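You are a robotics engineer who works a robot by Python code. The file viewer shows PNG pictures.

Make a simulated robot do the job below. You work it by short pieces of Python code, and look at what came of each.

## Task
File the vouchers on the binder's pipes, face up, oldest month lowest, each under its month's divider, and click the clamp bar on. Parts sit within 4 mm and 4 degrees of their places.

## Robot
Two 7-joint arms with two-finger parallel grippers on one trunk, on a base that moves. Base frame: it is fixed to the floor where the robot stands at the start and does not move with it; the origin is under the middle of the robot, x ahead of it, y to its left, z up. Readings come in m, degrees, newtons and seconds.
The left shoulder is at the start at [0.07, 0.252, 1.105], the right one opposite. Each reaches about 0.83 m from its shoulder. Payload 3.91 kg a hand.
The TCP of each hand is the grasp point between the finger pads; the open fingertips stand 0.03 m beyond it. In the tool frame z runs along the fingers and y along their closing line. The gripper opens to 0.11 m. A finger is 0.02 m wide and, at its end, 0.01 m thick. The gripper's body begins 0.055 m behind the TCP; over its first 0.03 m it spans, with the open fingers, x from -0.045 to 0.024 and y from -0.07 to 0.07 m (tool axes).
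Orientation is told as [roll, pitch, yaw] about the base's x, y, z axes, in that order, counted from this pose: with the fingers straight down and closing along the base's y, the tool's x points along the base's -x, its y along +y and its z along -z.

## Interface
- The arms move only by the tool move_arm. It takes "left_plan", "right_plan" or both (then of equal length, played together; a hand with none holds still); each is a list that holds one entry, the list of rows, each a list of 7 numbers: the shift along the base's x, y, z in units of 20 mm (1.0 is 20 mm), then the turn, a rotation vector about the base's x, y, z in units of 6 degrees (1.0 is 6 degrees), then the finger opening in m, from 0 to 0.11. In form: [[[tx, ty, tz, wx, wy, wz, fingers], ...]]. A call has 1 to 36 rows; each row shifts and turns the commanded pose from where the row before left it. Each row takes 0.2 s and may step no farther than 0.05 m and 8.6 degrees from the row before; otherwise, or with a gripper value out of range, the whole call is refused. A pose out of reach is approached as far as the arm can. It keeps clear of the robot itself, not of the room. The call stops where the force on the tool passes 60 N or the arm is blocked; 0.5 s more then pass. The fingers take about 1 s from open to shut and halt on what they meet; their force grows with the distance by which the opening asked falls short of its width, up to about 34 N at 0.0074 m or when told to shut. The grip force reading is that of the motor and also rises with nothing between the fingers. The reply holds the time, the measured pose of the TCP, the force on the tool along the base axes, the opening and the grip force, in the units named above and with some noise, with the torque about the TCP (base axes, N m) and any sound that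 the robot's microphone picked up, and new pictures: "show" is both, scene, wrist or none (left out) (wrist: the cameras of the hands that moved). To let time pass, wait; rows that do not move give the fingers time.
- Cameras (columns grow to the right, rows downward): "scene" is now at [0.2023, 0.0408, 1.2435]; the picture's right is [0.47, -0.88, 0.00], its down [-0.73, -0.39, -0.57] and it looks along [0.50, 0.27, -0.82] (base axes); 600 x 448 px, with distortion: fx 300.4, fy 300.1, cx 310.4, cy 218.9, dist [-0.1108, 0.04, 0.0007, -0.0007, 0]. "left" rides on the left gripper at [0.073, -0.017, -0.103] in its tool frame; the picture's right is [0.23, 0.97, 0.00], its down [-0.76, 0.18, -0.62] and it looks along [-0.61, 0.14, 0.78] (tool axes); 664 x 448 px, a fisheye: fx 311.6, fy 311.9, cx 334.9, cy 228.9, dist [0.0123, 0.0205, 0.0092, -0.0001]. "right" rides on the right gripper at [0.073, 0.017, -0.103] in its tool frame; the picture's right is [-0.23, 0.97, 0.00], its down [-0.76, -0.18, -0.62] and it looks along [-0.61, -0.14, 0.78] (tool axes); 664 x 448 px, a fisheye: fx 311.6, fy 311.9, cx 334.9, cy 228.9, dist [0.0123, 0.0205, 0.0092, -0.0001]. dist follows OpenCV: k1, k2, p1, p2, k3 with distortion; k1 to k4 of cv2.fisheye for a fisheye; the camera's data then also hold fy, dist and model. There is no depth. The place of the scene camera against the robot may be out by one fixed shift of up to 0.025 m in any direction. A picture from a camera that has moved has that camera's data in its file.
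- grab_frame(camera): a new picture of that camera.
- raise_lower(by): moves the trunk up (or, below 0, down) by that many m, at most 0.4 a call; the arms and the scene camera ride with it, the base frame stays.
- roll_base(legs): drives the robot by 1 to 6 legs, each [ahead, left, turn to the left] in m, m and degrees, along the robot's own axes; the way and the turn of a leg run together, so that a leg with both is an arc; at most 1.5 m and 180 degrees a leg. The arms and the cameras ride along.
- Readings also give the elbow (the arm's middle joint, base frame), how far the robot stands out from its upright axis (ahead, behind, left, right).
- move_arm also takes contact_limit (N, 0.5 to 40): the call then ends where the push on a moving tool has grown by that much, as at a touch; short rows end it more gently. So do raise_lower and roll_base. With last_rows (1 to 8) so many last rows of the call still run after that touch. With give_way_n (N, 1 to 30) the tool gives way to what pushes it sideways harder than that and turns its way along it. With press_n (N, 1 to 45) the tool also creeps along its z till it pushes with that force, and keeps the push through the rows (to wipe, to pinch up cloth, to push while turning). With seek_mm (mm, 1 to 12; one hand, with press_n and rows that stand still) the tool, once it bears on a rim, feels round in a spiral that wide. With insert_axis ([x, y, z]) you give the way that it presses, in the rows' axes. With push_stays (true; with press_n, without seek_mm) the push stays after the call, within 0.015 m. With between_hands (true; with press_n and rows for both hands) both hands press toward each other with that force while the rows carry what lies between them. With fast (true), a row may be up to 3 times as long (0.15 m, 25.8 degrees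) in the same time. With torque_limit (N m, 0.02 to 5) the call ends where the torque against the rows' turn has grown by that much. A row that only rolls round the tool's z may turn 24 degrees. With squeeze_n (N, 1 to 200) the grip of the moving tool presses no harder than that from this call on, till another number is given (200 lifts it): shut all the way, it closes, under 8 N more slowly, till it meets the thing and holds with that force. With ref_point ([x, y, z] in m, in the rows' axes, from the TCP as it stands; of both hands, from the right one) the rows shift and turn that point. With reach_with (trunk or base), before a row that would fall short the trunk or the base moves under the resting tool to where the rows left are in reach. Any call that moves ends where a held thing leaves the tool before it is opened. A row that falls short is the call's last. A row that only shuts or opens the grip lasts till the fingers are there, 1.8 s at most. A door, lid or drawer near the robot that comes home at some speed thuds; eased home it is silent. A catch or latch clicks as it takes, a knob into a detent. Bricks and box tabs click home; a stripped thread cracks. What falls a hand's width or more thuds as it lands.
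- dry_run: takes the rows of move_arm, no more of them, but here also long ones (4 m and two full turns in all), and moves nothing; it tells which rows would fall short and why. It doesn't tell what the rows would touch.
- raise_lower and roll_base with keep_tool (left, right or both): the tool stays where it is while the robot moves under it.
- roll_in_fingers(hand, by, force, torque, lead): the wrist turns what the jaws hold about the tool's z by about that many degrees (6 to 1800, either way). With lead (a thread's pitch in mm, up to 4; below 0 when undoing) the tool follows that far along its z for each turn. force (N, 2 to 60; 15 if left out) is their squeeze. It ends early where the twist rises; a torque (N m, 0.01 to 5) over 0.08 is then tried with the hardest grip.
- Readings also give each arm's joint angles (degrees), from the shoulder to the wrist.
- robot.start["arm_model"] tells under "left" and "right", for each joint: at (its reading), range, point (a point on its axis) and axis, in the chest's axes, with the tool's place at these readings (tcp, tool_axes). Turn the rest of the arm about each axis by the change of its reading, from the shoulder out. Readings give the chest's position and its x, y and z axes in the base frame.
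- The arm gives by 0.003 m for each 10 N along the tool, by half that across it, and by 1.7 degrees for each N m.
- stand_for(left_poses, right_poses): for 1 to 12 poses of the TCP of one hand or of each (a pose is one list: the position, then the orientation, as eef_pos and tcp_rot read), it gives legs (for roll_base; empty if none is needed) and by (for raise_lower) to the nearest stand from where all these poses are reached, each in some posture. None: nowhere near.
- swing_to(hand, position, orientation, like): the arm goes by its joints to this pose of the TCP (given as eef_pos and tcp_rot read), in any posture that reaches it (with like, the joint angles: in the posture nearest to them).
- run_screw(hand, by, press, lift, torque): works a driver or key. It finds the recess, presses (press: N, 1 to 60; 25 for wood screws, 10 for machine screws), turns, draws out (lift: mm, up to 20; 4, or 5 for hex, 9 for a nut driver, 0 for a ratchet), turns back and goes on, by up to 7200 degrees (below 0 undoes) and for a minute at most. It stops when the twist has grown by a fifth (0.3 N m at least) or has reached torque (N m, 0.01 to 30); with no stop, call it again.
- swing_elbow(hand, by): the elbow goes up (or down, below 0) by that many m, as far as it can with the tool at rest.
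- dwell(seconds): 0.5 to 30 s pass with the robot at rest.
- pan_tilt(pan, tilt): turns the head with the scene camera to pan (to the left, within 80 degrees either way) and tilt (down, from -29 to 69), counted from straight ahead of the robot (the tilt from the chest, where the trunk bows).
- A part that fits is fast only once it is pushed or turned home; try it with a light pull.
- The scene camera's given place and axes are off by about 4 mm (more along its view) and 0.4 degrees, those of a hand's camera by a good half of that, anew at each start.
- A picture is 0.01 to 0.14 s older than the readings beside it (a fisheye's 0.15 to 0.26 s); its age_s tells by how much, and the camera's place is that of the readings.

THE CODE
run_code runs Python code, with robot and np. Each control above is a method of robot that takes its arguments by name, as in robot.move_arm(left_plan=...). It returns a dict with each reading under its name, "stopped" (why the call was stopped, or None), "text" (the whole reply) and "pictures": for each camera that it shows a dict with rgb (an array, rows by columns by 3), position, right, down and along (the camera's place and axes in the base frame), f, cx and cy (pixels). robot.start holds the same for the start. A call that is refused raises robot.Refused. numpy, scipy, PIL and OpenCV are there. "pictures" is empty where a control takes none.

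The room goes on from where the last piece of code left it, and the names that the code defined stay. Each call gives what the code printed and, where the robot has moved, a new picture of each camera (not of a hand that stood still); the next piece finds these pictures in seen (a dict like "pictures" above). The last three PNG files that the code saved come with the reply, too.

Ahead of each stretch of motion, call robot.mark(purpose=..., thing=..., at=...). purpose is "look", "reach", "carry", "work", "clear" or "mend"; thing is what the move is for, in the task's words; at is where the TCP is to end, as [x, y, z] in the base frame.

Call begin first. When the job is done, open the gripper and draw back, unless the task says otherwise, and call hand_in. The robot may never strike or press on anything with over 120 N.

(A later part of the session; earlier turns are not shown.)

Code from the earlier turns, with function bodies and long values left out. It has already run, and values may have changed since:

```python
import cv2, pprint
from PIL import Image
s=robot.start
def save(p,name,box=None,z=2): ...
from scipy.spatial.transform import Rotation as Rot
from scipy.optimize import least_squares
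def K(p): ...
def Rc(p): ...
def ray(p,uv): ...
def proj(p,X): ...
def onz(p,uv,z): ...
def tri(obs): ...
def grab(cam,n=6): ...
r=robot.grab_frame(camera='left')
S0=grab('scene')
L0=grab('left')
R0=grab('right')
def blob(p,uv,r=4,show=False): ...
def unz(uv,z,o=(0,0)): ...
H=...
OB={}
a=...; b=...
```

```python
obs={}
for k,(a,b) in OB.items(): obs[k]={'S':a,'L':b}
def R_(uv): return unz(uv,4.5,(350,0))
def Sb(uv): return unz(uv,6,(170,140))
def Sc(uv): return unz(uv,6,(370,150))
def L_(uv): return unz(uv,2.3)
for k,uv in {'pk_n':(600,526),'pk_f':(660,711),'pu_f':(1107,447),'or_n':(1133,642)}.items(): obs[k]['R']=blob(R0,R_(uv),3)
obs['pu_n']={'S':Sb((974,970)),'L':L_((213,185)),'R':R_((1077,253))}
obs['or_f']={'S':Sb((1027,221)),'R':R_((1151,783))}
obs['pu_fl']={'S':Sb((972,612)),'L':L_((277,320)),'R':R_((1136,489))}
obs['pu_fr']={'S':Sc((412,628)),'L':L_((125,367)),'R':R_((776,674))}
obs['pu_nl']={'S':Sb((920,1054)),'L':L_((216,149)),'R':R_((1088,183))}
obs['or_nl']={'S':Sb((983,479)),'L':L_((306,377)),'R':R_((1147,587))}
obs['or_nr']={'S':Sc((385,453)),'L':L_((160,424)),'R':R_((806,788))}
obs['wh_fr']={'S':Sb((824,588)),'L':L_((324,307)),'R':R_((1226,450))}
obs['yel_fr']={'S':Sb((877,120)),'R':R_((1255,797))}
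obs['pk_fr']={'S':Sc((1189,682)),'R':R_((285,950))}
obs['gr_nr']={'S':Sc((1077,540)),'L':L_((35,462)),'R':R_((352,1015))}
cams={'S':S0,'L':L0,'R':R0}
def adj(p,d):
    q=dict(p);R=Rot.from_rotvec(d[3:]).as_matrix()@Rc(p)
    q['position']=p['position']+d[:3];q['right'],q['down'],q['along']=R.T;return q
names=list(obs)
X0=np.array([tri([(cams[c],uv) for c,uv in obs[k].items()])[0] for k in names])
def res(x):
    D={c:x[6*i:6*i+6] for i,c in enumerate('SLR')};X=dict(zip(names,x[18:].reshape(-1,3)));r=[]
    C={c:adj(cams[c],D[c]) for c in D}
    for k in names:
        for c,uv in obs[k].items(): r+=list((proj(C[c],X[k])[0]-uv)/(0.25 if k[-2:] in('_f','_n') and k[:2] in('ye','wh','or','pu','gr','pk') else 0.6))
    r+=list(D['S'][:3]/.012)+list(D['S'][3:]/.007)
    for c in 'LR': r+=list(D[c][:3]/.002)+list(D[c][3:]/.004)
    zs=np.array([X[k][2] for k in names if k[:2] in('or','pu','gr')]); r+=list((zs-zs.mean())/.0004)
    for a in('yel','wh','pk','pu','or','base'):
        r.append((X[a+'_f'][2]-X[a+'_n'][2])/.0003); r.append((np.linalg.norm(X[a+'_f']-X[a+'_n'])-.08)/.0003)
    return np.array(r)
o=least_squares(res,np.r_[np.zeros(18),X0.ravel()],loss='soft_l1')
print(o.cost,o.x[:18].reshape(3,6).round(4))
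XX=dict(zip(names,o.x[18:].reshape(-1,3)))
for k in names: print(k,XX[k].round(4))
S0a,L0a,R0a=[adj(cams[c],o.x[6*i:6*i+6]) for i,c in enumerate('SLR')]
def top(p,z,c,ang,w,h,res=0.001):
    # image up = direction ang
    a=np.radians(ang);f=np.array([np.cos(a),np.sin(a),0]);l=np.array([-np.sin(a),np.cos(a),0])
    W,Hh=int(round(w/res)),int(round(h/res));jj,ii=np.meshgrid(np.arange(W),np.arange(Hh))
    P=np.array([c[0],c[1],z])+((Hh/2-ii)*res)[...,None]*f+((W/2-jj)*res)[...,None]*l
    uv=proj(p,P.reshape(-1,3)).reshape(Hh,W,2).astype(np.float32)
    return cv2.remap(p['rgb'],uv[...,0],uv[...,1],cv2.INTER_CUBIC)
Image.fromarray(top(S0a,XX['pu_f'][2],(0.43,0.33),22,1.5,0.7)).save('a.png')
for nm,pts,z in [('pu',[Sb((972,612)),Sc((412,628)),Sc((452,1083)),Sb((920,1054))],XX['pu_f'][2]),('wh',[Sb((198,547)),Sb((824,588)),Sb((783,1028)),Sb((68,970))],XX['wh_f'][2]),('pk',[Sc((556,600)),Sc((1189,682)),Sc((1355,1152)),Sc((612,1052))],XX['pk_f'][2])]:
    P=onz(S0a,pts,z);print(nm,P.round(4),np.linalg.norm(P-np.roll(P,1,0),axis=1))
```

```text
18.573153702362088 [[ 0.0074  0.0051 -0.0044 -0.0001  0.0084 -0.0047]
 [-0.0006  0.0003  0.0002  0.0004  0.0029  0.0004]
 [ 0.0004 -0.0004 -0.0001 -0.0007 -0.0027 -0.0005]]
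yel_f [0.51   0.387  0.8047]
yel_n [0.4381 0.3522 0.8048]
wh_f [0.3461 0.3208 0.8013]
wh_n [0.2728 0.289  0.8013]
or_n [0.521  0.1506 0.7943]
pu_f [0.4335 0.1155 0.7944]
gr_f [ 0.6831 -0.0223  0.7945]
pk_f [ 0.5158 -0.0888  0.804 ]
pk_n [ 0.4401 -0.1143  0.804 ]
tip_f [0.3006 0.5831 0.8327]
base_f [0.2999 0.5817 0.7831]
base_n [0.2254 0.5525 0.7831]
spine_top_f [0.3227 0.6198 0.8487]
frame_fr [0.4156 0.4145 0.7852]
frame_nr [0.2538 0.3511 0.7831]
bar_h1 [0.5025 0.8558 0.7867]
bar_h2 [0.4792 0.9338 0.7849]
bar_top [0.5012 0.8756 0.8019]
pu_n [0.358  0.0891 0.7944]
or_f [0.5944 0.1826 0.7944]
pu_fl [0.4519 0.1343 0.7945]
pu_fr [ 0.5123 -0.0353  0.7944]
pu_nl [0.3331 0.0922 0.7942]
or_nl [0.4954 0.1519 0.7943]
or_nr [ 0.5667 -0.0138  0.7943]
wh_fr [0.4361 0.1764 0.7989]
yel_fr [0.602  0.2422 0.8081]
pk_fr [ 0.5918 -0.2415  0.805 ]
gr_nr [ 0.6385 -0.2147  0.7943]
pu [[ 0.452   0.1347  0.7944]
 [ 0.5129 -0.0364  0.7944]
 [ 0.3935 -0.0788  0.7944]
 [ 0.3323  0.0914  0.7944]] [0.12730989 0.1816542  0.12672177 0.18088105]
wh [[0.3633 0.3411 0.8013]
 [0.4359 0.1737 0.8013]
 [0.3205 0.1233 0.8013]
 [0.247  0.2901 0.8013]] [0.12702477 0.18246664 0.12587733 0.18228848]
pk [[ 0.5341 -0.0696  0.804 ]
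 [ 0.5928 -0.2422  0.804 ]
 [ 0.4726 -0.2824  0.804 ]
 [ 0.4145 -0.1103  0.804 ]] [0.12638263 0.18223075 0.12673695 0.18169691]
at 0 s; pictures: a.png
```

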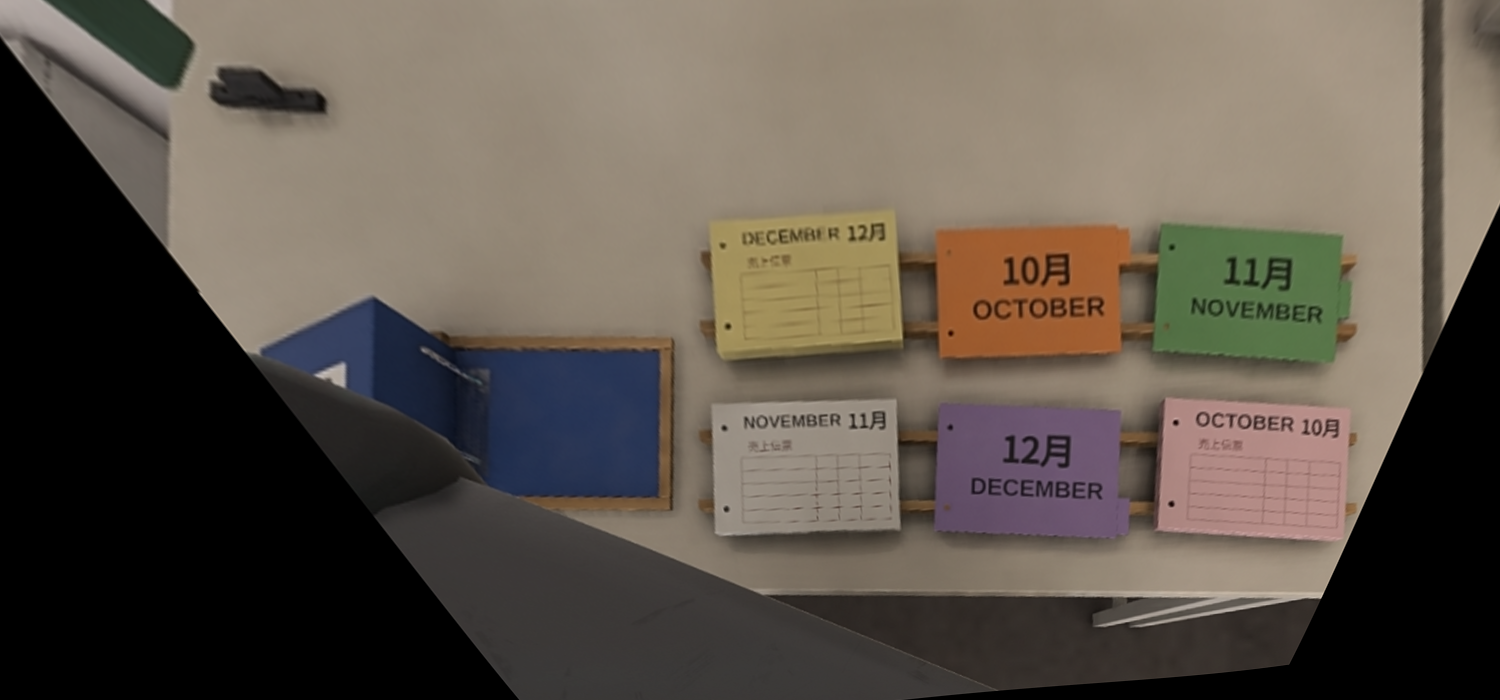

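```python
R00=np.diag([-1.,1,-1])
def Rtool(rpy): return Rot.from_euler('xyz',rpy,degrees=True).as_matrix()@R00
def rpy_of(R): return Rot.from_matrix(R@R00).as_euler('xyz',degrees=True)
def plane_view(p,o,ex,ey,xr,yr,res):
    xs=np.arange(xr[0],xr[1],res);ys=np.arange(yr[0],yr[1],res);X,Y=np.meshgrid(xs,ys)
    P=np.array(o)+X[...,None]*np.array(ex)+Y[...,None]*np.array(ey)
    uv=proj(p,P.reshape(-1,3)).reshape(*X.shape,2).astype(np.float32)
    return cv2.remap(p['rgb'],uv[...,0],uv[...,1],cv2.INTER_CUBIC)
def grid(im,xr,yr,res,st=0.01):
    im=im.copy()
    for x in np.arange(np.ceil(xr[0]/st)*st,xr[1],st):
        for y in np.arange(np.ceil(yr[0]/st)*st,yr[1],st):
            cv2.circle(im,(int(round((x-xr[0])/res)),int(round((y-yr[0])/res))),2,(255,0,0) if abs(x)<1e-6 or abs(y)<1e-6 else (255,255,0),-1)
    return im
ims=[]
for h,p in(('left',L0),('right',R0)):
    Rt=Rtool(s[h+'_tcp_rot']);t=np.array(s[h+'_eef_pos'])
    print(h,Rt.T@(p['position']-t),(Rt.T@Rc(p)).T.round(4))
    for y in(-.055,.055):
        im=plane_view(p,t+Rt[:,1]*y,Rt[:,0],Rt[:,2],(-.03,.03),(-.07,.05),.00016)
        ims.append(grid(np.clip(im*1.5,0,255).astype(np.uint8),(-.03,.03),(-.07,.05),.00016))
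Image.fromarray(np.hstack(ims)).save('a.png')
A=np.radians(22.);F=np.array([np.cos(A),np.sin(A),0]);Lv=np.array([-np.sin(A),np.cos(A),0]);Z=np.array([0,0,1.])
def W(f,l,z): return F*f+Lv*l+Z*z
def T(X): X=np.array(X);return np.stack([X@F,X@Lv,X@Z],-1)
print('edge',T(onz(S0a,[unz((500,858),2.5),unz((1000,905),2.5),unz((1490,952),2.5)],0.78)))
print('leg foot',T(onz(S0a,[unz((1090,990),2.5),unz((1162,998),2.5)],0.)),T(onz(R0a,[(318,87),(338,72)],0.02)))
for k in XX: print(k,T(XX[k]).round(4))
def pair(f,l,z,yaw=22,far='right',d=0.074):
    a=list(W(f+d,l,z))+[0,0,(yaw+360)%360-180];b=list(W(f-d,l,z))+[0,0,yaw]
    return (b,a) if far=='right' else (a,b)
items={'pink':(.403,-.358),'orange':(.58,-.134),'white':(.405,.09),'green':(.58,-.353),'yellow':(.582,.088),'purple':(.402,-.133),'binder':(.456,.348)}
for far in('right','left'):
    for k,(f,l) in items.items():
        lp,rp=pair(f,l,.82,far=far);lb,rb=pair(.456,.348,.82,far=far)
        print(far,k,robot.stand_for(left_poses=[lp],right_poses=[rp])['text'].replace('\n',' '),'| with binder',robot.stand_for(left_poses=[lp,lb],right_poses=[rp,rb])['text'].replace('\n',' '))
```

```text
left [ 0.07213548 -0.01861749 -0.10458509] [[ 2.275e-01  9.738e-01 -4.000e-04]
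 [-7.626e-01  1.779e-01 -6.220e-01]
 [-6.056e-01  1.418e-01  7.830e-01]]
right [ 0.0725  0.0169 -0.1031] [[-2.281e-01  9.736e-01 -6.000e-04]
 [-7.617e-01 -1.788e-01 -6.228e-01]
 [-6.065e-01 -1.416e-01  7.824e-01]]
edge [[ 0.28518982  0.13788865  0.78      ]
 [ 0.28893878 -0.1548223   0.78      ]
 [ 0.28452396 -0.4372367   0.78      ]]
leg foot [[ 0.31024428 -0.48634818  0.        ]
 [ 0.30663929 -0.59356972  0.        ]] [[ 0.31708829 -0.59059851  0.02      ]
 [ 0.31280899 -0.49343269  0.02      ]]
yel_f [0.6179 0.1678 0.8047]
yel_n [0.5381 0.1625 0.8048]
wh_f [0.4411 0.1678 0.8013]
wh_n [0.3612 0.1658 0.8013]
or_n [ 0.5395 -0.0556  0.7943]
pu_f [ 0.4452 -0.0553  0.7944]
gr_f [ 0.625  -0.2766  0.7945]
pk_f [ 0.4449 -0.2756  0.804 ]
pk_n [ 0.3652 -0.2708  0.804 ]
tip_f [0.4972 0.4281 0.8327]
base_f [0.496  0.427  0.7831]
base_n [0.416  0.4279 0.7831]
spine_top_f [0.5314 0.4538 0.8487]
frame_fr [0.5407 0.2287 0.7852]
frame_nr [0.3669 0.2304 0.7831]
bar_h1 [0.7865 0.6053 0.7867]
bar_h2 [0.7941 0.6863 0.7849]
bar_top [0.7927 0.6242 0.8019]
pu_n [ 0.3653 -0.0515  0.7944]
or_f [ 0.6195 -0.0534  0.7944]
pu_fl [ 0.4693 -0.0447  0.7945]
pu_fr [ 0.4618 -0.2247  0.7944]
pu_nl [ 0.3434 -0.0393  0.7942]
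or_nl [ 0.5162 -0.0448  0.7943]
or_nr [ 0.5203 -0.2251  0.7943]
wh_fr [4.705e-01 2.000e-04 7.989e-01]
yel_fr [ 0.6489 -0.001   0.8081]
pk_fr [ 0.4583 -0.4456  0.805 ]
gr_nr [ 0.5116 -0.4383  0.7943]
right pink legs: [[0.075, -0.075, 0.0]] by: 0.0 | with binder legs: None by: None
right orange legs: [[0.15, 0.15, 0.0]] by: 0.0 | with binder legs: None by: None
right white legs: [[0.0, 0.15, 0.0]] by: 0.0 | with binder legs: [[0.0, 0.3, 0.0], [0.0, 0.0, 15.0]] by: 0.0
right green legs: [[0.225, -0.075, 0.0]] by: 0.0 | with binder legs: None by: None
right yellow legs: [[0.15, 0.15, 0.0], [0.0, 0.0, 15.0]] by: 0.0 | with binder legs: [[0.0, 0.3, 0.0], [0.0, 0.0, 15.0]] by: 0.0
right purple legs: [] by: -0.1 | with binder legs: None by: None
right binder legs: [[0.0, 0.3, 0.0], [0.0, 0.0, 15.0]] by: 0.0 | with binder legs: [[0.0, 0.3, 0.0], [0.0, 0.0, 15.0]] by: 0.0
left pink legs: [[0.15, -0.075, 0.0]] by: 0.0 | with binder legs: None by: None
left orange legs: [[0.075, 0.0, 0.0]] by: -0.1 | with binder legs: None by: None
left white legs: [[0.0, 0.075, 0.0]] by: 0.0 | with binder legs: [[-0.075, 0.3, 0.0]] by: 0.0
left green legs: [[0.225, -0.15, 0.0]] by: 0.0 | with binder legs: None by: None
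left yellow legs: [[0.075, 0.15, 0.0]] by: 0.0 | with binder legs: [[0.0, 0.375, 0.0], [0.0, 0.0, -15.0]] by: 0.0
left purple legs: [] by: 0.0 | with binder legs: None by: None
left binder legs: [[-0.075, 0.3, 0.0]] by: 0.0 | with binder legs: [[-0.075, 0.3, 0.0]] by: 0.0
at 0 s; pictures: scene, a.png
```

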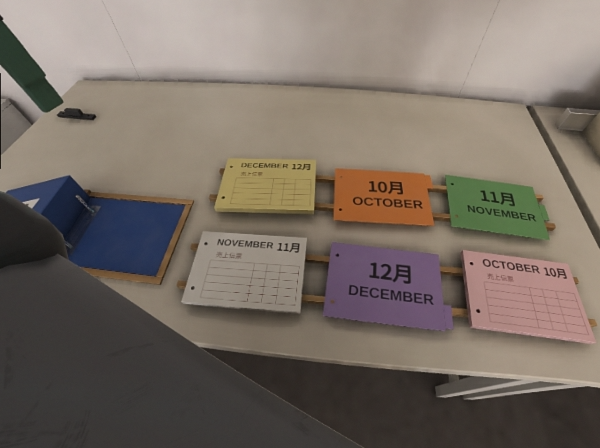

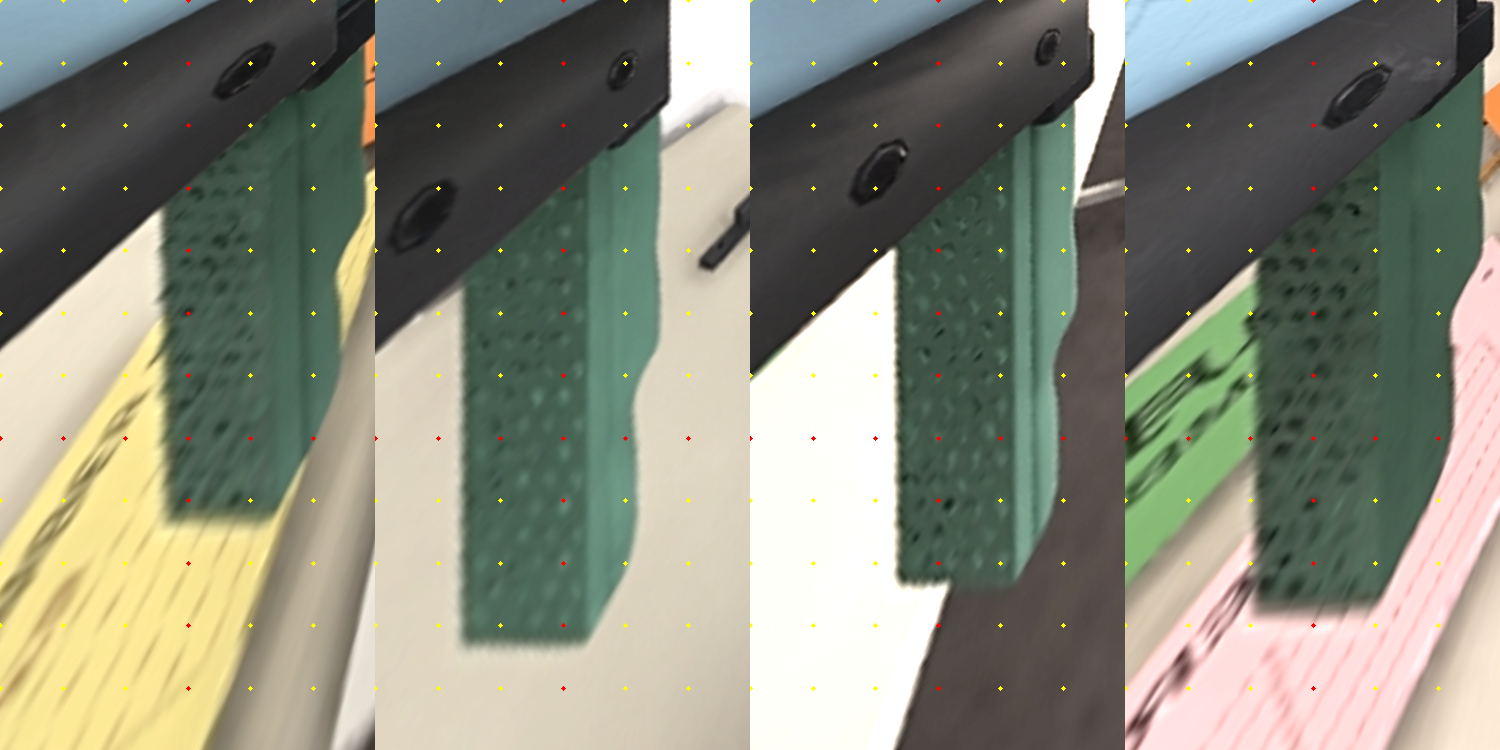

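```python
import time
ST=dict(s)
def upd(r):
    global ST
    ST={**ST,**{k:v for k,v in r.items() if k not in('pictures',)}};return r
def pose(h): return np.array(ST[h+'_eef_pos']),Rtool(ST[h+'_tcp_rot'])
def lin(p0,p1,dyaw,g,n):
    d=(np.array(p1)-p0)/n/.02
    return [[*map(float,d),0,0,float(dyaw/n/6),g] for i in range(n)]
def test(x,y,psi,z=.815):
    a=np.radians(psi);f=np.array([np.cos(a),np.sin(a),0]);c=np.array([x,y,z])
    up=Z*.08
    lp=lin(pose('left')[0],c+f*.074+up,psi-180,.08,24)+lin(c+up,c,0,.08,3)
    rp=lin(pose('right')[0],c-f*.074+up,psi,.08,24)+lin(c+up,c,0,.08,3)
    return robot.dry_run(left_plan=[lp],right_plan=[rp])
t0=time.time();r=test(.503,-.176,18.6);print(time.time()-t0,r)
for x,y in[(.42,0),(.42,.1),(.55,0),(.6,0),(.55,-.1)]:
    print(x,y,test(x,y,22)['text'])
print(time.time()-t0)
```

```text
0.7199807167053223 {'stopped': None, 'text': 'left hand would fall short: row 14, 15, 16, 17, 18, 19, 20, 21, 22, 23, 24 (row 14: joint 2 at its end (1 is at the shoulder); short by 0.02 m and 4.0 degrees; no clear posture reaches the last pose from here; it does with the base 0.1 m ahead and 0.0 to the left; it does with the tool turned by [-13.0, -27.0, 0.0] degrees about the base axes; with reach_with the robot looks for a place from which the rows are in reach)', 'left hand would fall short': 'row 14, 15, 16, 17, 18, 19, 20, 21, 22, 23, 24 (row 14: joint 2 at its end (1 is at the shoulder); short by 0.02 m and 4.0 degrees; no clear posture reaches the last pose from here; it does with the base 0.1 m ahead and 0.0 to the left; it does with the tool turned by [-13.0, -27.0, 0.0] degrees about the base axes; with reach_with the robot looks for a place from which the rows are in reach)', 'pictures': {}}
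0.42 0 left hand would fall short: row 20, 21, 22, 23, 24 (row 20: joint 2 at its end (1 is at the shoulder); short by 0.018 m and 5.0 degrees; another posture of the arm reaches the last pose; with reach_with the robot looks for a place from which the rows are in reach)
right hand would fall short: row 19, 20, 21, 22, 23, 24 (row 19: joint 2 at its end (1 is at the shoulder); short by 0.017 m and 1.0 degrees; another posture of the arm reaches the last pose; with reach_with the robot looks for a place from which the rows are in reach)
0.42 0.1 left hand would fall short: row 26, 27 (row 26: joint 1, 2 at its end (1 is at the shoulder); short by 0.027 m and 0.0 degrees; another posture of the arm reaches the last pose; with reach_with the robot looks for a place from which the rows are in reach)
right hand would fall short: row 14, 15, 16, 17, 18, 19, 20, 21, 22, 23, 24 (row 14: joint 2 at its end (1 is at the shoulder); short by 0.009 m and 1.0 degrees; another posture of the arm reaches the last pose; with reach_with the robot looks for a place from which the rows are in reach)
0.55 0 left hand would fall short: row 18, 19, 20, 21, 22, 23, 24 (row 18: joint 2 at its end (1 is at the shoulder); short by 0.022 m and 7.0 degrees; another posture of the arm reaches the last pose; with reach_with the robot looks for a place from which the rows are in reach)
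right hand would fall short: row 18, 19, 20, 21, 22, 23, 24 (row 18: joint 2 at its end (1 is at the shoulder); short by 0.015 m and 1.0 degrees; another posture of the arm reaches the last pose; with reach_with the robot looks for a place from which the rows are in reach)
0.6 0 left hand would fall short: row 17, 18, 19, 20, 21, 22, 23, 24 (row 17: joint 2 at its end (1 is at the shoulder); short by 0.022 m and 5.0 degrees; the last pose is in reach with the trunk moved by -0.05 m; with reach_with the robot looks for a place from which the rows are in reach)
right hand would fall short: row 17, 18, 19, 20, 21, 22, 23, 24 (row 17: joint 2 at its end (1 is at the shoulder); short by 0.012 m and 1.0 degrees; another posture of the arm reaches the last pose; with reach_with the robot looks for a place from which the rows are in reach)
0.55 -0.1 left hand would fall short: row 15, 16, 17, 18, 19, 20, 21, 22, 23, 24 (row 15: joint 2 at its end (1 is at the shoulder); short by 0.013 m and 3.0 degrees; the last pose is in reach with the trunk moved by -0.1 m; with reach_with the robot looks for a place from which the rows are in reach)
right hand would fall short: row 27 (row 27: joint 1, 2 at its end (1 is at the shoulder); short by 0.019 m and 0.0 degrees; another posture of the arm reaches the last pose; with reach_with the robot looks for a place from which the rows are in reach)
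7.492382764816284
at 0 s; pictures: scene
```

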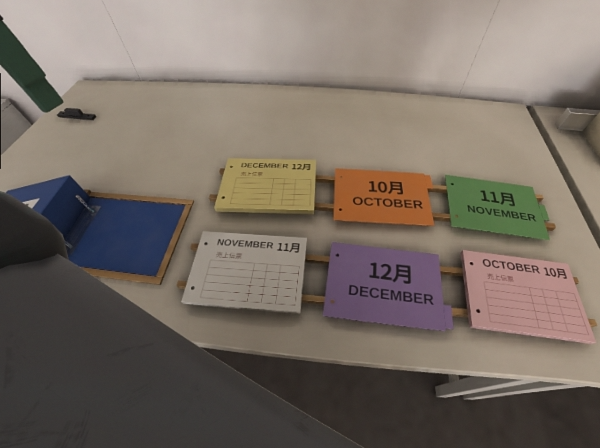

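```python
AM=s['arm_model']
def fk_chest(h,q):
    m=AM[h];R=np.eye(3);t=np.zeros(3);pts=[]
    for i in range(7):
        p=np.array(m['point'][i]);a=np.array(m['axis'][i]);a=a/np.linalg.norm(a)
        pts.append(R@p+t)
        Ri=cv2.Rodrigues(a*np.radians(q[i]-m['at'][i]))[0]
        t=R@(p-Ri@p)+t;R=R@Ri
    return R@np.array(m['tcp'])+t,R@np.array(m['tool_axes']).T,np.array(pts)
CP0=np.array(s['chest position']);CR0=np.array(s['chest axes']).T
def fk(h,q,cp=CP0,cr=CR0):
    p,R,pts=fk_chest(h,q);return cp+cr@p,cr@R,cp+pts@cr.T
print(fk('left',s['left_joint angles'])[:2])
def ik(h,p,R,q0,ez=None,cp=CP0,cr=CR0):
    rg=np.array(AM[h]['range'])
    def f(q):
        P,Q,pts=fk(h,q,cp,cr)
        return np.r_[(P-p)*1000,np.degrees(cv2.Rodrigues(Q@R.T)[0].ravel())*3,[(pts[3,2]-ez)*5 if ez else 0],(q-q0)*1e-4]
    o=least_squares(f,np.clip(q0,rg[:,0]+3,rg[:,1]-3),bounds=(rg[:,0]+2,rg[:,1]-2))
    return o.x,np.linalg.norm(o.fun[:6]),fk(h,o.x,cp,cr)[2]
def segd(a,b,c,d):
    t=np.linspace(0,1,30)[:,None];return np.linalg.norm((a+(b-a)*t)[:,None]-(c+(d-c)*t)[None],axis=2).min()
QL=np.array([110,50,-80,80,90,-85,-100.]);QR=np.array([110,50,-80,80,90,-85,50.])
for psi in(22,0):
  for x,y in[(.37,.15),(.40,0.08),(.42,0),(.46,-.1),(.42,.17),(.45,.1),(.49,0),(.54,.2),(.58,.1),(.56,0.05),(.6,0)]:
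    a=np.radians(psi);f=np.array([np.cos(a),np.sin(a),0]);c=np.array([x,y,.815])
    ql,el,pl=ik('left',c+f*.074,Rtool([0,0,psi-180]),QL,1.1);qr,er,pr=ik('right',c-f*.074,Rtool([0,0,psi]),QR,1.1)
    sf=robot.stand_for(left_poses=[list(c+f*.074)+[0,0,psi-180]],right_poses=[list(c-f*.074)+[0,0,psi]])['text'].replace('\n',' ')
    print(psi,x,y,ql.round(),round(el,1),qr.round(),round(er,1),'fore gap',round(segd(pl[3],pl[5],pr[3],pr[5]),3),sf)
```

```text
(array([0.30688644, 0.45131077, 1.10265467]), array([[-9.99913618e-01, -2.47150144e-03,  2.83487452e-03],
       [-2.47975669e-03,  9.99998842e-01,  4.76480623e-04],
       [-2.83443112e-03,  4.66219162e-04, -9.99915363e-01]]))
22 0.37 0.15 [109.  44. -95. 116.  77. -82. -85.] 0.0 [ 120.  -12. -108.  101.   87.  -73.   91.] 0.0 fore gap 0.148 legs: [] by: 0.0
22 0.4 0.08 [ 118.   29. -106.  105.   84.  -75.  -81.] 0.0 [ 118.    2. -107.  110.   83.  -75.   88.] 0.0 fore gap 0.148 legs: [] by: 0.0
22 0.42 0 [ 118.   15. -106.   93.   88.  -74.  -80.] 0.0 [ 118.   17. -108.  120.   80.  -75.   82.] 0.0 fore gap 0.148 legs: [] by: 0.0
22 0.46 -0.1 [ 119.   -5. -108.   66.   97.  -73.  -88.] 0.0 [ 118.   35. -108.  123.   79.  -75.   67.] 0.0 fore gap 0.148 legs: [[0.075, 0.0, 0.0]] by: 0.0
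22 0.42 0.17 [ 118.   42. -105.  106.   84.  -75.  -93.] 0.0 [ 116.  -12. -104.   90.   87.  -76.   81.] 0.0 fore gap 0.146 legs: [] by: 0.0
22 0.45 0.1 [ 119.   29. -107.   95.   88.  -73.  -91.] 0.0 [ 119.   -0. -107.   99.   87.  -74.   78.] 0.0 fore gap 0.147 legs: [] by: 0.0
22 0.49 0 [ 118.   10. -106.   74.   93.  -74.  -94.] 0.0 [ 118.   17. -106.  107.   84.  -74.   69.] 0.0 fore gap 0.146 legs: [[0.075, 0.0, 0.0]] by: 0.0
22 0.54 0.2 [ 118.   32. -105.   73.   93.  -74. -117.] 0.0 [ 117.  -21. -108.   56.   98.  -75.   54.] 0.0 fore gap 0.127 legs: [[0.075, 0.075, 0.0]] by: 0.0
22 0.58 0.1 [ 115.   13. -102.   52.   95.  -77. -118.] 0.0 [ 116.   -3. -104.   70.   91.  -76.   52.] 0.0 fore gap 0.124 legs: [[0.075, 0.0, 0.0]] by: -0.1
22 0.56 0.05 [ 117.    9. -106.   56.   97.  -75. -112.] 0.0 [ 119.    6. -107.   85.   91.  -73.   56.] 0.0 fore gap 0.133 legs: [[0.075, -0.075, 0.0]] by: 0.0
22 0.6 0 [ 107.  -16.  -57.   11.   52.  -84. -133.] 3.1 [ 117.   12. -105.   82.   90.  -75.   48.] 0.0 fore gap 0.101 legs: [[0.15, 0.0, 0.0]] by: 0.0
0 0.37 0.15 [ 110.   39.  -96.  114.   78.  -82. -104.] 0.0 [ 119.  -16. -107.   96.   88.  -73.  113.] 0.0 fore gap 0.14 legs: [] by: 0.0
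0 0.4 0.08 [ 117.   25. -105.  102.   85.  -75. -102.] 0.0 [ 118.   -3. -106.  106.   84.  -75.  110.] 0.0 fore gap 0.142 legs: [] by: 0.0
0 0.42 0 [ 118.   10. -105.   88.   89.  -75. -102.] 0.0 [ 119.   11. -108.  117.   82.  -74.  106.] 0.0 fore gap 0.141 legs: [] by: 0.0
0 0.46 -0.1 [ 115.  -10. -104.   57.   93.  -77. -113.] 0.0 [ 120.   30. -110.  121.   80.  -73.   93.] 0.0 fore gap 0.131 legs: [[0.075, -0.075, 0.0]] by: 0.0
0 0.42 0.17 [ 119.   37. -107.  103.   86.  -73. -113.] 0.0 [ 118.  -18. -107.   84.   91.  -74.  102.] 0.0 fore gap 0.132 legs: [] by: 0.0
0 0.45 0.1 [ 119.   24. -106.   92.   89.  -74. -112.] 0.0 [ 119.   -5. -107.   95.   88.  -73.  100.] 0.0 fore gap 0.132 legs: [] by: 0.0
0 0.49 0 [ 116.    5. -104.   68.   93.  -76. -117.] 0.0 [ 120.   12. -108.  104.   86.  -72.   93.] 0.0 fore gap 0.126 legs: [[0.075, 0.0, 0.0]] by: 0.0
0 0.54 0.2 [ 117.   28. -105.   71.   93.  -74. -137.] 0.0 [105. -21. -90.  55.  76. -84.  76.] 10.9 fore gap 0.109 legs: [[0.075, 0.075, 0.0]] by: 0.0
0 0.58 0.1 [ 116.    7. -108.   46.  101.  -75. -142.] 0.0 [ 118.   -9. -107.   66.   96.  -74.   74.] 0.0 fore gap 0.086 legs: [[0.075, 0.0, 0.0]] by: -0.1
0 0.56 0.05 [ 116.    3. -105.   49.   97.  -76. -135.] 0.0 [ 117.    2. -105.   81.   90.  -75.   79.] 0.0 fore gap 0.098 legs: [[0.075, 0.0, 0.0]] by: -0.1
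0 0.6 0 [ 106.  -19.  -42.   11.   37.  -82. -154.] 13.3 [ 118.    8. -105.   79.   91.  -75.   71.] 0.0 fore gap 0.06 legs: [[0.15, -0.075, 0.0]] by: 0.0
at 0 s; pictures: scene
```

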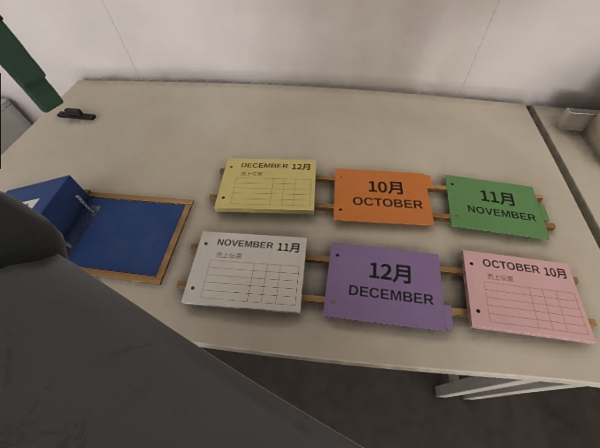

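```python
def brief(r):
    upd(r)
    print('t',r.get('t'),'stopped:',r['stopped'],'base',r.get('robot x, y, heading'),'chest',r.get('chest position'))
    for h in('left','right'):
        if h+'_eef_pos' in r: print(' ',h,'T',T(r[h+'_eef_pos']).round(4),r[h+'_tcp_rot'],'F',T(r[h+'_contact_force']).round(1),'M',T(r[h+'_ft_torque']).round(2),'g',r[h+'_grip_width'],r[h+'_joint angles'])
    known=set(s)|{'text','pictures'}
    ex={k:v for k,v in r.items() if k not in known}
    if ex: print(' ',ex)
def roll_to(f0,l0,head=0.,**kw):
    x,y,h=ST['robot x, y, heading'];d=W(f0,l0,0)[:2]-[x,y];a=np.radians(h)
    turn=head-h if abs(head-h)>1.0 else 0.
    return robot.roll_base(legs=[[float(d[0]*np.cos(a)+d[1]*np.sin(a)),float(-d[0]*np.sin(a)+d[1]*np.cos(a)),float(turn)]],**kw)
def dirf(psi): a=np.radians(psi);return np.array([np.cos(a),np.sin(a),0])
def dirl(psi): return dirf(psi+90)
c=np.array([.5035,-.176,.90]);psi=18.7
robot.mark(purpose='reach',thing='October vouchers',at=[*map(float,(c+dirf(psi)*.084)[:2]),0.815])
r=roll_to(.03,-.14);brief(r)
S1=grab('scene');L1=grab('left');R1=grab('right');ST1=dict(ST)
r=robot.swing_to(hand='left',position=list(map(float,c+dirf(psi)*.086)),orientation=[0,0,psi-180],like=[118,10,-106,80,90,-74,-88]);brief(r)
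r=robot.swing_to(hand='right',position=list(map(float,c-dirf(psi)*.086)),orientation=[0,0,psi],like=[118,30,-108,122,80,-75,76]);brief(r)
```

```text
t 2.0 stopped: None base [0.079, -0.1121, -0.1] chest [0.1323, -0.1122, 1.1152]
  left T [0.4865 0.171  1.1036] [0.1, -0.2, 0.1] F [-0.4 -0.   0.3] M [ 0.03 -0.   -0.01] g 0.1099 [58.7, 122.1, -12.5, 122.1, 124.1, -91.2, 20.8]
  right T [ 0.2233 -0.5564  1.1339] [0.0, 0.0, 0.1] F [0.5 0.4 0.7] M [ 0.04  0.03 -0.01] g 0.11 [26.3, 122.6, 32.3, 124.6, 132.2, -91.5, 45.7]
t 7.0 stopped: None base [0.0791, -0.1122, -0.1] chest [0.1311, -0.1128, 1.1156]
  left T [ 0.4887 -0.3571  0.8994] [0.0, -0.1, -161.3] F [ 0.3 -0.  -0.2] M [ 0.01  0.01 -0.03] g 0.1099 [121.7, 5.4, -96.0, 81.6, 93.5, -84.7, -85.4]
  right T [ 0.2233 -0.556   1.134 ] [0.0, 0.0, 0.1] F [-0.   0.4 -0.3] M [0.01 0.01 0.  ] g 0.11 [26.2, 122.6, 32.2, 124.7, 132.2, -91.4, 45.7]
t 13.9 stopped: None base [0.0791, -0.1122, -0.1] chest [0.132, -0.1127, 1.1158]
  left T [ 0.4869 -0.3568  0.8993] [0.0, -0.4, -161.3] F [0.  0.6 0.3] M [-0.04 -0.04 -0.01] g 0.1099 [122.4, 5.3, -97.1, 81.8, 94.4, -83.7, -85.3]
  right T [ 0.3156 -0.347   0.8995] [0.3, 0.1, 18.7] F [0.2 0.1 0.1] M [-0.01  0.02 -0.01] g 0.11 [124.1, 30.9, -98.2, 131.7, 89.4, -82.8, 81.9]
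at 14 s; pictures: scene, right, left
```

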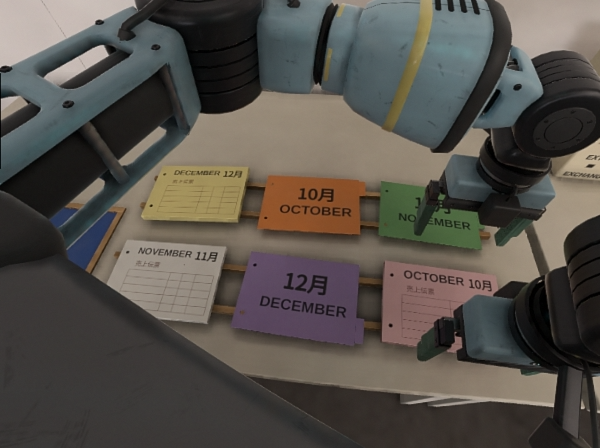

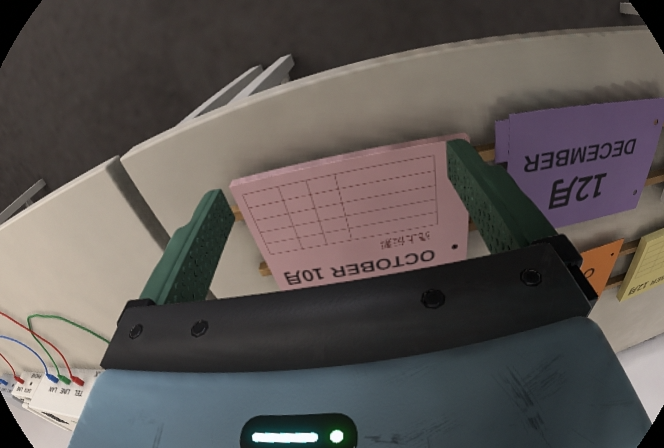

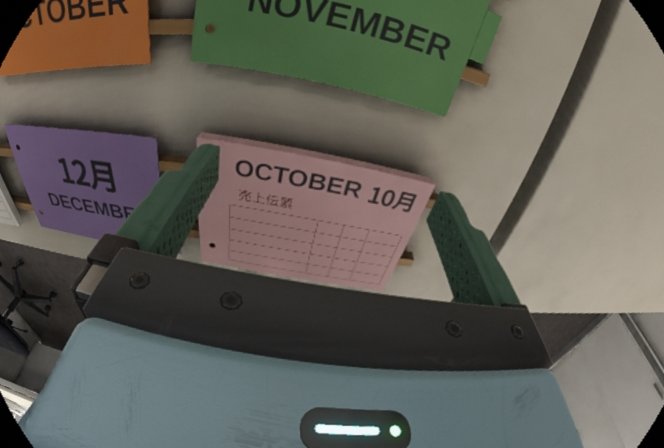

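```python
from scipy.ndimage import map_coordinates, gaussian_filter1d
S2=grab('scene');L2=grab('left');R2=grab('right');ST2=dict(ST)
for h,ps in(('left',((L0,s),(L1,ST1),(L2,ST2))),('right',((R0,s),(R1,ST1),(R2,ST2)))):
    for p,st in ps:
        Rt=Rtool(st[h+'_tcp_rot']);t=np.array(st[h+'_eef_pos'])
        print(h,(Rt.T@(p['position']-t)).round(4),Rot.from_matrix(Rt.T@Rc(p)).as_rotvec(degrees=True).round(2))
def cadj(p,d):
    q=dict(p);R0_=Rc(p);R=R0_@cv2.Rodrigues(np.array(d[3:6],float))[0]
    q['position']=p['position']+R0_@d[:3];q['right'],q['down'],q['along']=R.T;return q
CAL={c:np.r_[Rc(cams[c]).T@o.x[6*i:6*i+3],Rc(cams[c]).T@o.x[6*i+3:6*i+6]] for i,c in enumerate('SLR')}
SW,SD,HO=.182,.127,.079
def from_holes(a,b):
    d=a-b;psi=np.degrees(np.arctan2(d[1],d[0]));c=(a+b)/2-dirl(psi)*HO;return [c[0],c[1],psi]
XX['gr_n']=onz(S0a,[Sc((519,397))],.7944)[0]
SH={k:np.array(from_holes(XX[k+'_f'],XX[k+'_n'])+[t]) for k,t in dict(pk=.011,wh=.0085,yel=.012,pu=.0015,gr=.0015,**{'or':.0015}).items()}
ZB=.793
def spt(sh,u,v,z): return np.array([sh[0],sh[1],0])+np.outer(u,dirf(sh[2]))+np.outer(v,dirl(sh[2]))+np.outer(z,Z)
def sample(p,uv):
    return np.stack([map_coordinates(p['rgb'][...,c].astype(float),[uv[...,1],uv[...,0]],order=1,mode='constant') for c in range(3)],-1)
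def edge_pts(p,sh,zb,rng=5,step=.006,Rs=None):
    out=[];cam=p['position']-np.array([sh[0],sh[1],0]);cu,cv_=cam@dirf(sh[2]),cam@dirl(sh[2])
    for ax,sg in((0,1),(0,-1),(1,1),(1,-1)):
        if ax==0: v=np.arange(-SW/2+.006,SW/2-.004,step);u=np.full_like(v,sg*SD/2);facing=sg*cu>SD/2;du,dv=0,.001
        else: u=np.arange(-SD/2+.006,SD/2-.004,step);v=np.full_like(u,sg*SW/2);facing=sg*cv_>SW/2;du,dv=.001,0
        z=np.full_like(u,zb+(0 if facing else sh[3]))
        a=proj(p,spt(sh,u,v,z));b=proj(p,spt(sh,u+du,v+dv,z));oo=proj(p,spt(sh,u+sg*dv,v+sg*du,z))
        for i in range(len(u)):
            t=b[i]-a[i];t/=np.linalg.norm(t);n=np.array([-t[1],t[0]]);n*=np.sign(n@(oo[i]-a[i]))
            Hh,Ww=p['rgb'].shape[:2]
            if not(rng+4<a[i,0]<Ww-rng-4 and rng+4<a[i,1]<Hh-rng-4): continue
            ss=np.arange(-rng-3,rng+3.01,.25)
            pr=sample(p,a[i]+ss[:,None,None]*n+np.arange(-2,2.1,1)[None,:,None]*t).mean(1)
            g=np.linalg.norm(gaussian_filter1d(pr,2.5,axis=0,order=1),axis=1)*4
            j=12+np.argmax(g[12:-12])
            if g[j]<8 or j in(12,len(ss)-13): continue
            dj=(g[j-1]-g[j+1])/(2*(g[j-1]-2*g[j]+g[j+1]))
            out.append(dict(ax=ax,sg=sg,w=(v[i] if ax==0 else u[i]),top=0 if facing else 1,uv=a[i]+n*(ss[j]+dj*.25),n=n,cin=pr[j-10],cout=pr[j+10]))
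    return out
def chroma(c): return c/np.maximum(c.sum(-1,keepdims=True),1)
REF={}
for c,p in(('S',S0),('L',L0),('R',R0)):
    q=cadj(p,CAL[c])
    for k in SH:
        uu,vv=np.meshgrid(np.linspace(-.05,.05,9),np.linspace(-.08,.08,9));col=sample(q,proj(q,spt(SH[k],uu.ravel(),vv.ravel(),np.full(81,ZB+SH[k][3]))))
        col=col[np.argsort(col.sum(1))[-20:]];REF[c,k]=chroma(np.median(col,0))
    REF[c,'t']=chroma(sample(q,proj(q,W(.315,-.1,.78)))[0])
def good(c,k,e): return np.linalg.norm(chroma(e['cin'])-REF[c,k])<(.035 if k in('pk','wh','yel') else .06) and np.linalg.norm(chroma(e['cout'])-REF[c,'t'])<.03 and e['cout'].mean()>45 and e['cin'].mean()>50
VIEWS=[('S',S0),('L',L0),('R',R0),('S',S1),('L',L1),('R',R1),('S',S2),('L',L2),('R',R2)]
def overlay(q,pts,name=None,z=2,box=None,extra=None):
    box=box or (0,0,q['rgb'].shape[1],q['rgb'].shape[0])
    im=cv2.resize(np.ascontiguousarray(q['rgb'][box[1]:box[3],box[0]:box[2]]),None,fx=z,fy=z,interpolation=cv2.INTER_CUBIC)
    for P,col in((pts,(255,0,0)),(extra if extra is not None else [],(0,255,255))):
        for u in P:
            if np.all(np.abs(u)<3000): cv2.circle(im,tuple(np.round(((np.array(u)-box[:2]+.5)*z-.5)*16).astype(int).tolist()),24,col,-1,cv2.LINE_AA,4)
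    if name: Image.fromarray(im).save(name)
    return im
def corners(sh,zb): return np.vstack([spt(sh,np.array([1,1,-1,-1])*SD/2,np.array([1,-1,-1,1])*SW/2,np.full(4,z)) for z in(zb,zb+sh[3])]+[spt(sh,[.04,-.04],[HO,HO],[zb+sh[3]]*2)])
for (c,p),nm in zip(VIEWS[-3:],'abc'):
    q=cadj(p,CAL[c]);pts=[e['uv'] for k in SH for e in edge_pts(q,SH[k],ZB,7) if good(c,k,e)]
    overlay(q,pts,nm+'.png',extra=np.vstack([proj(q,corners(SH[k],ZB)) for k in SH]))
```

```text
left [ 0.0721 -0.0186 -0.1046] [-32.45 -25.71  73.77]
left [ 0.0733 -0.0179 -0.1032] [-32.43 -25.77  73.71]
left [ 0.073  -0.0171 -0.105 ] [-32.45 -25.73  73.73]
right [ 0.0725  0.0169 -0.1031] [-27.4  -34.5   98.82]
right [ 0.0732  0.0162 -0.1043] [-27.45 -34.47  98.73]
right [ 0.0736  0.0159 -0.1031] [-27.38 -34.7   98.75]
at 14 s; pictures: a.png, b.png, c.png
```

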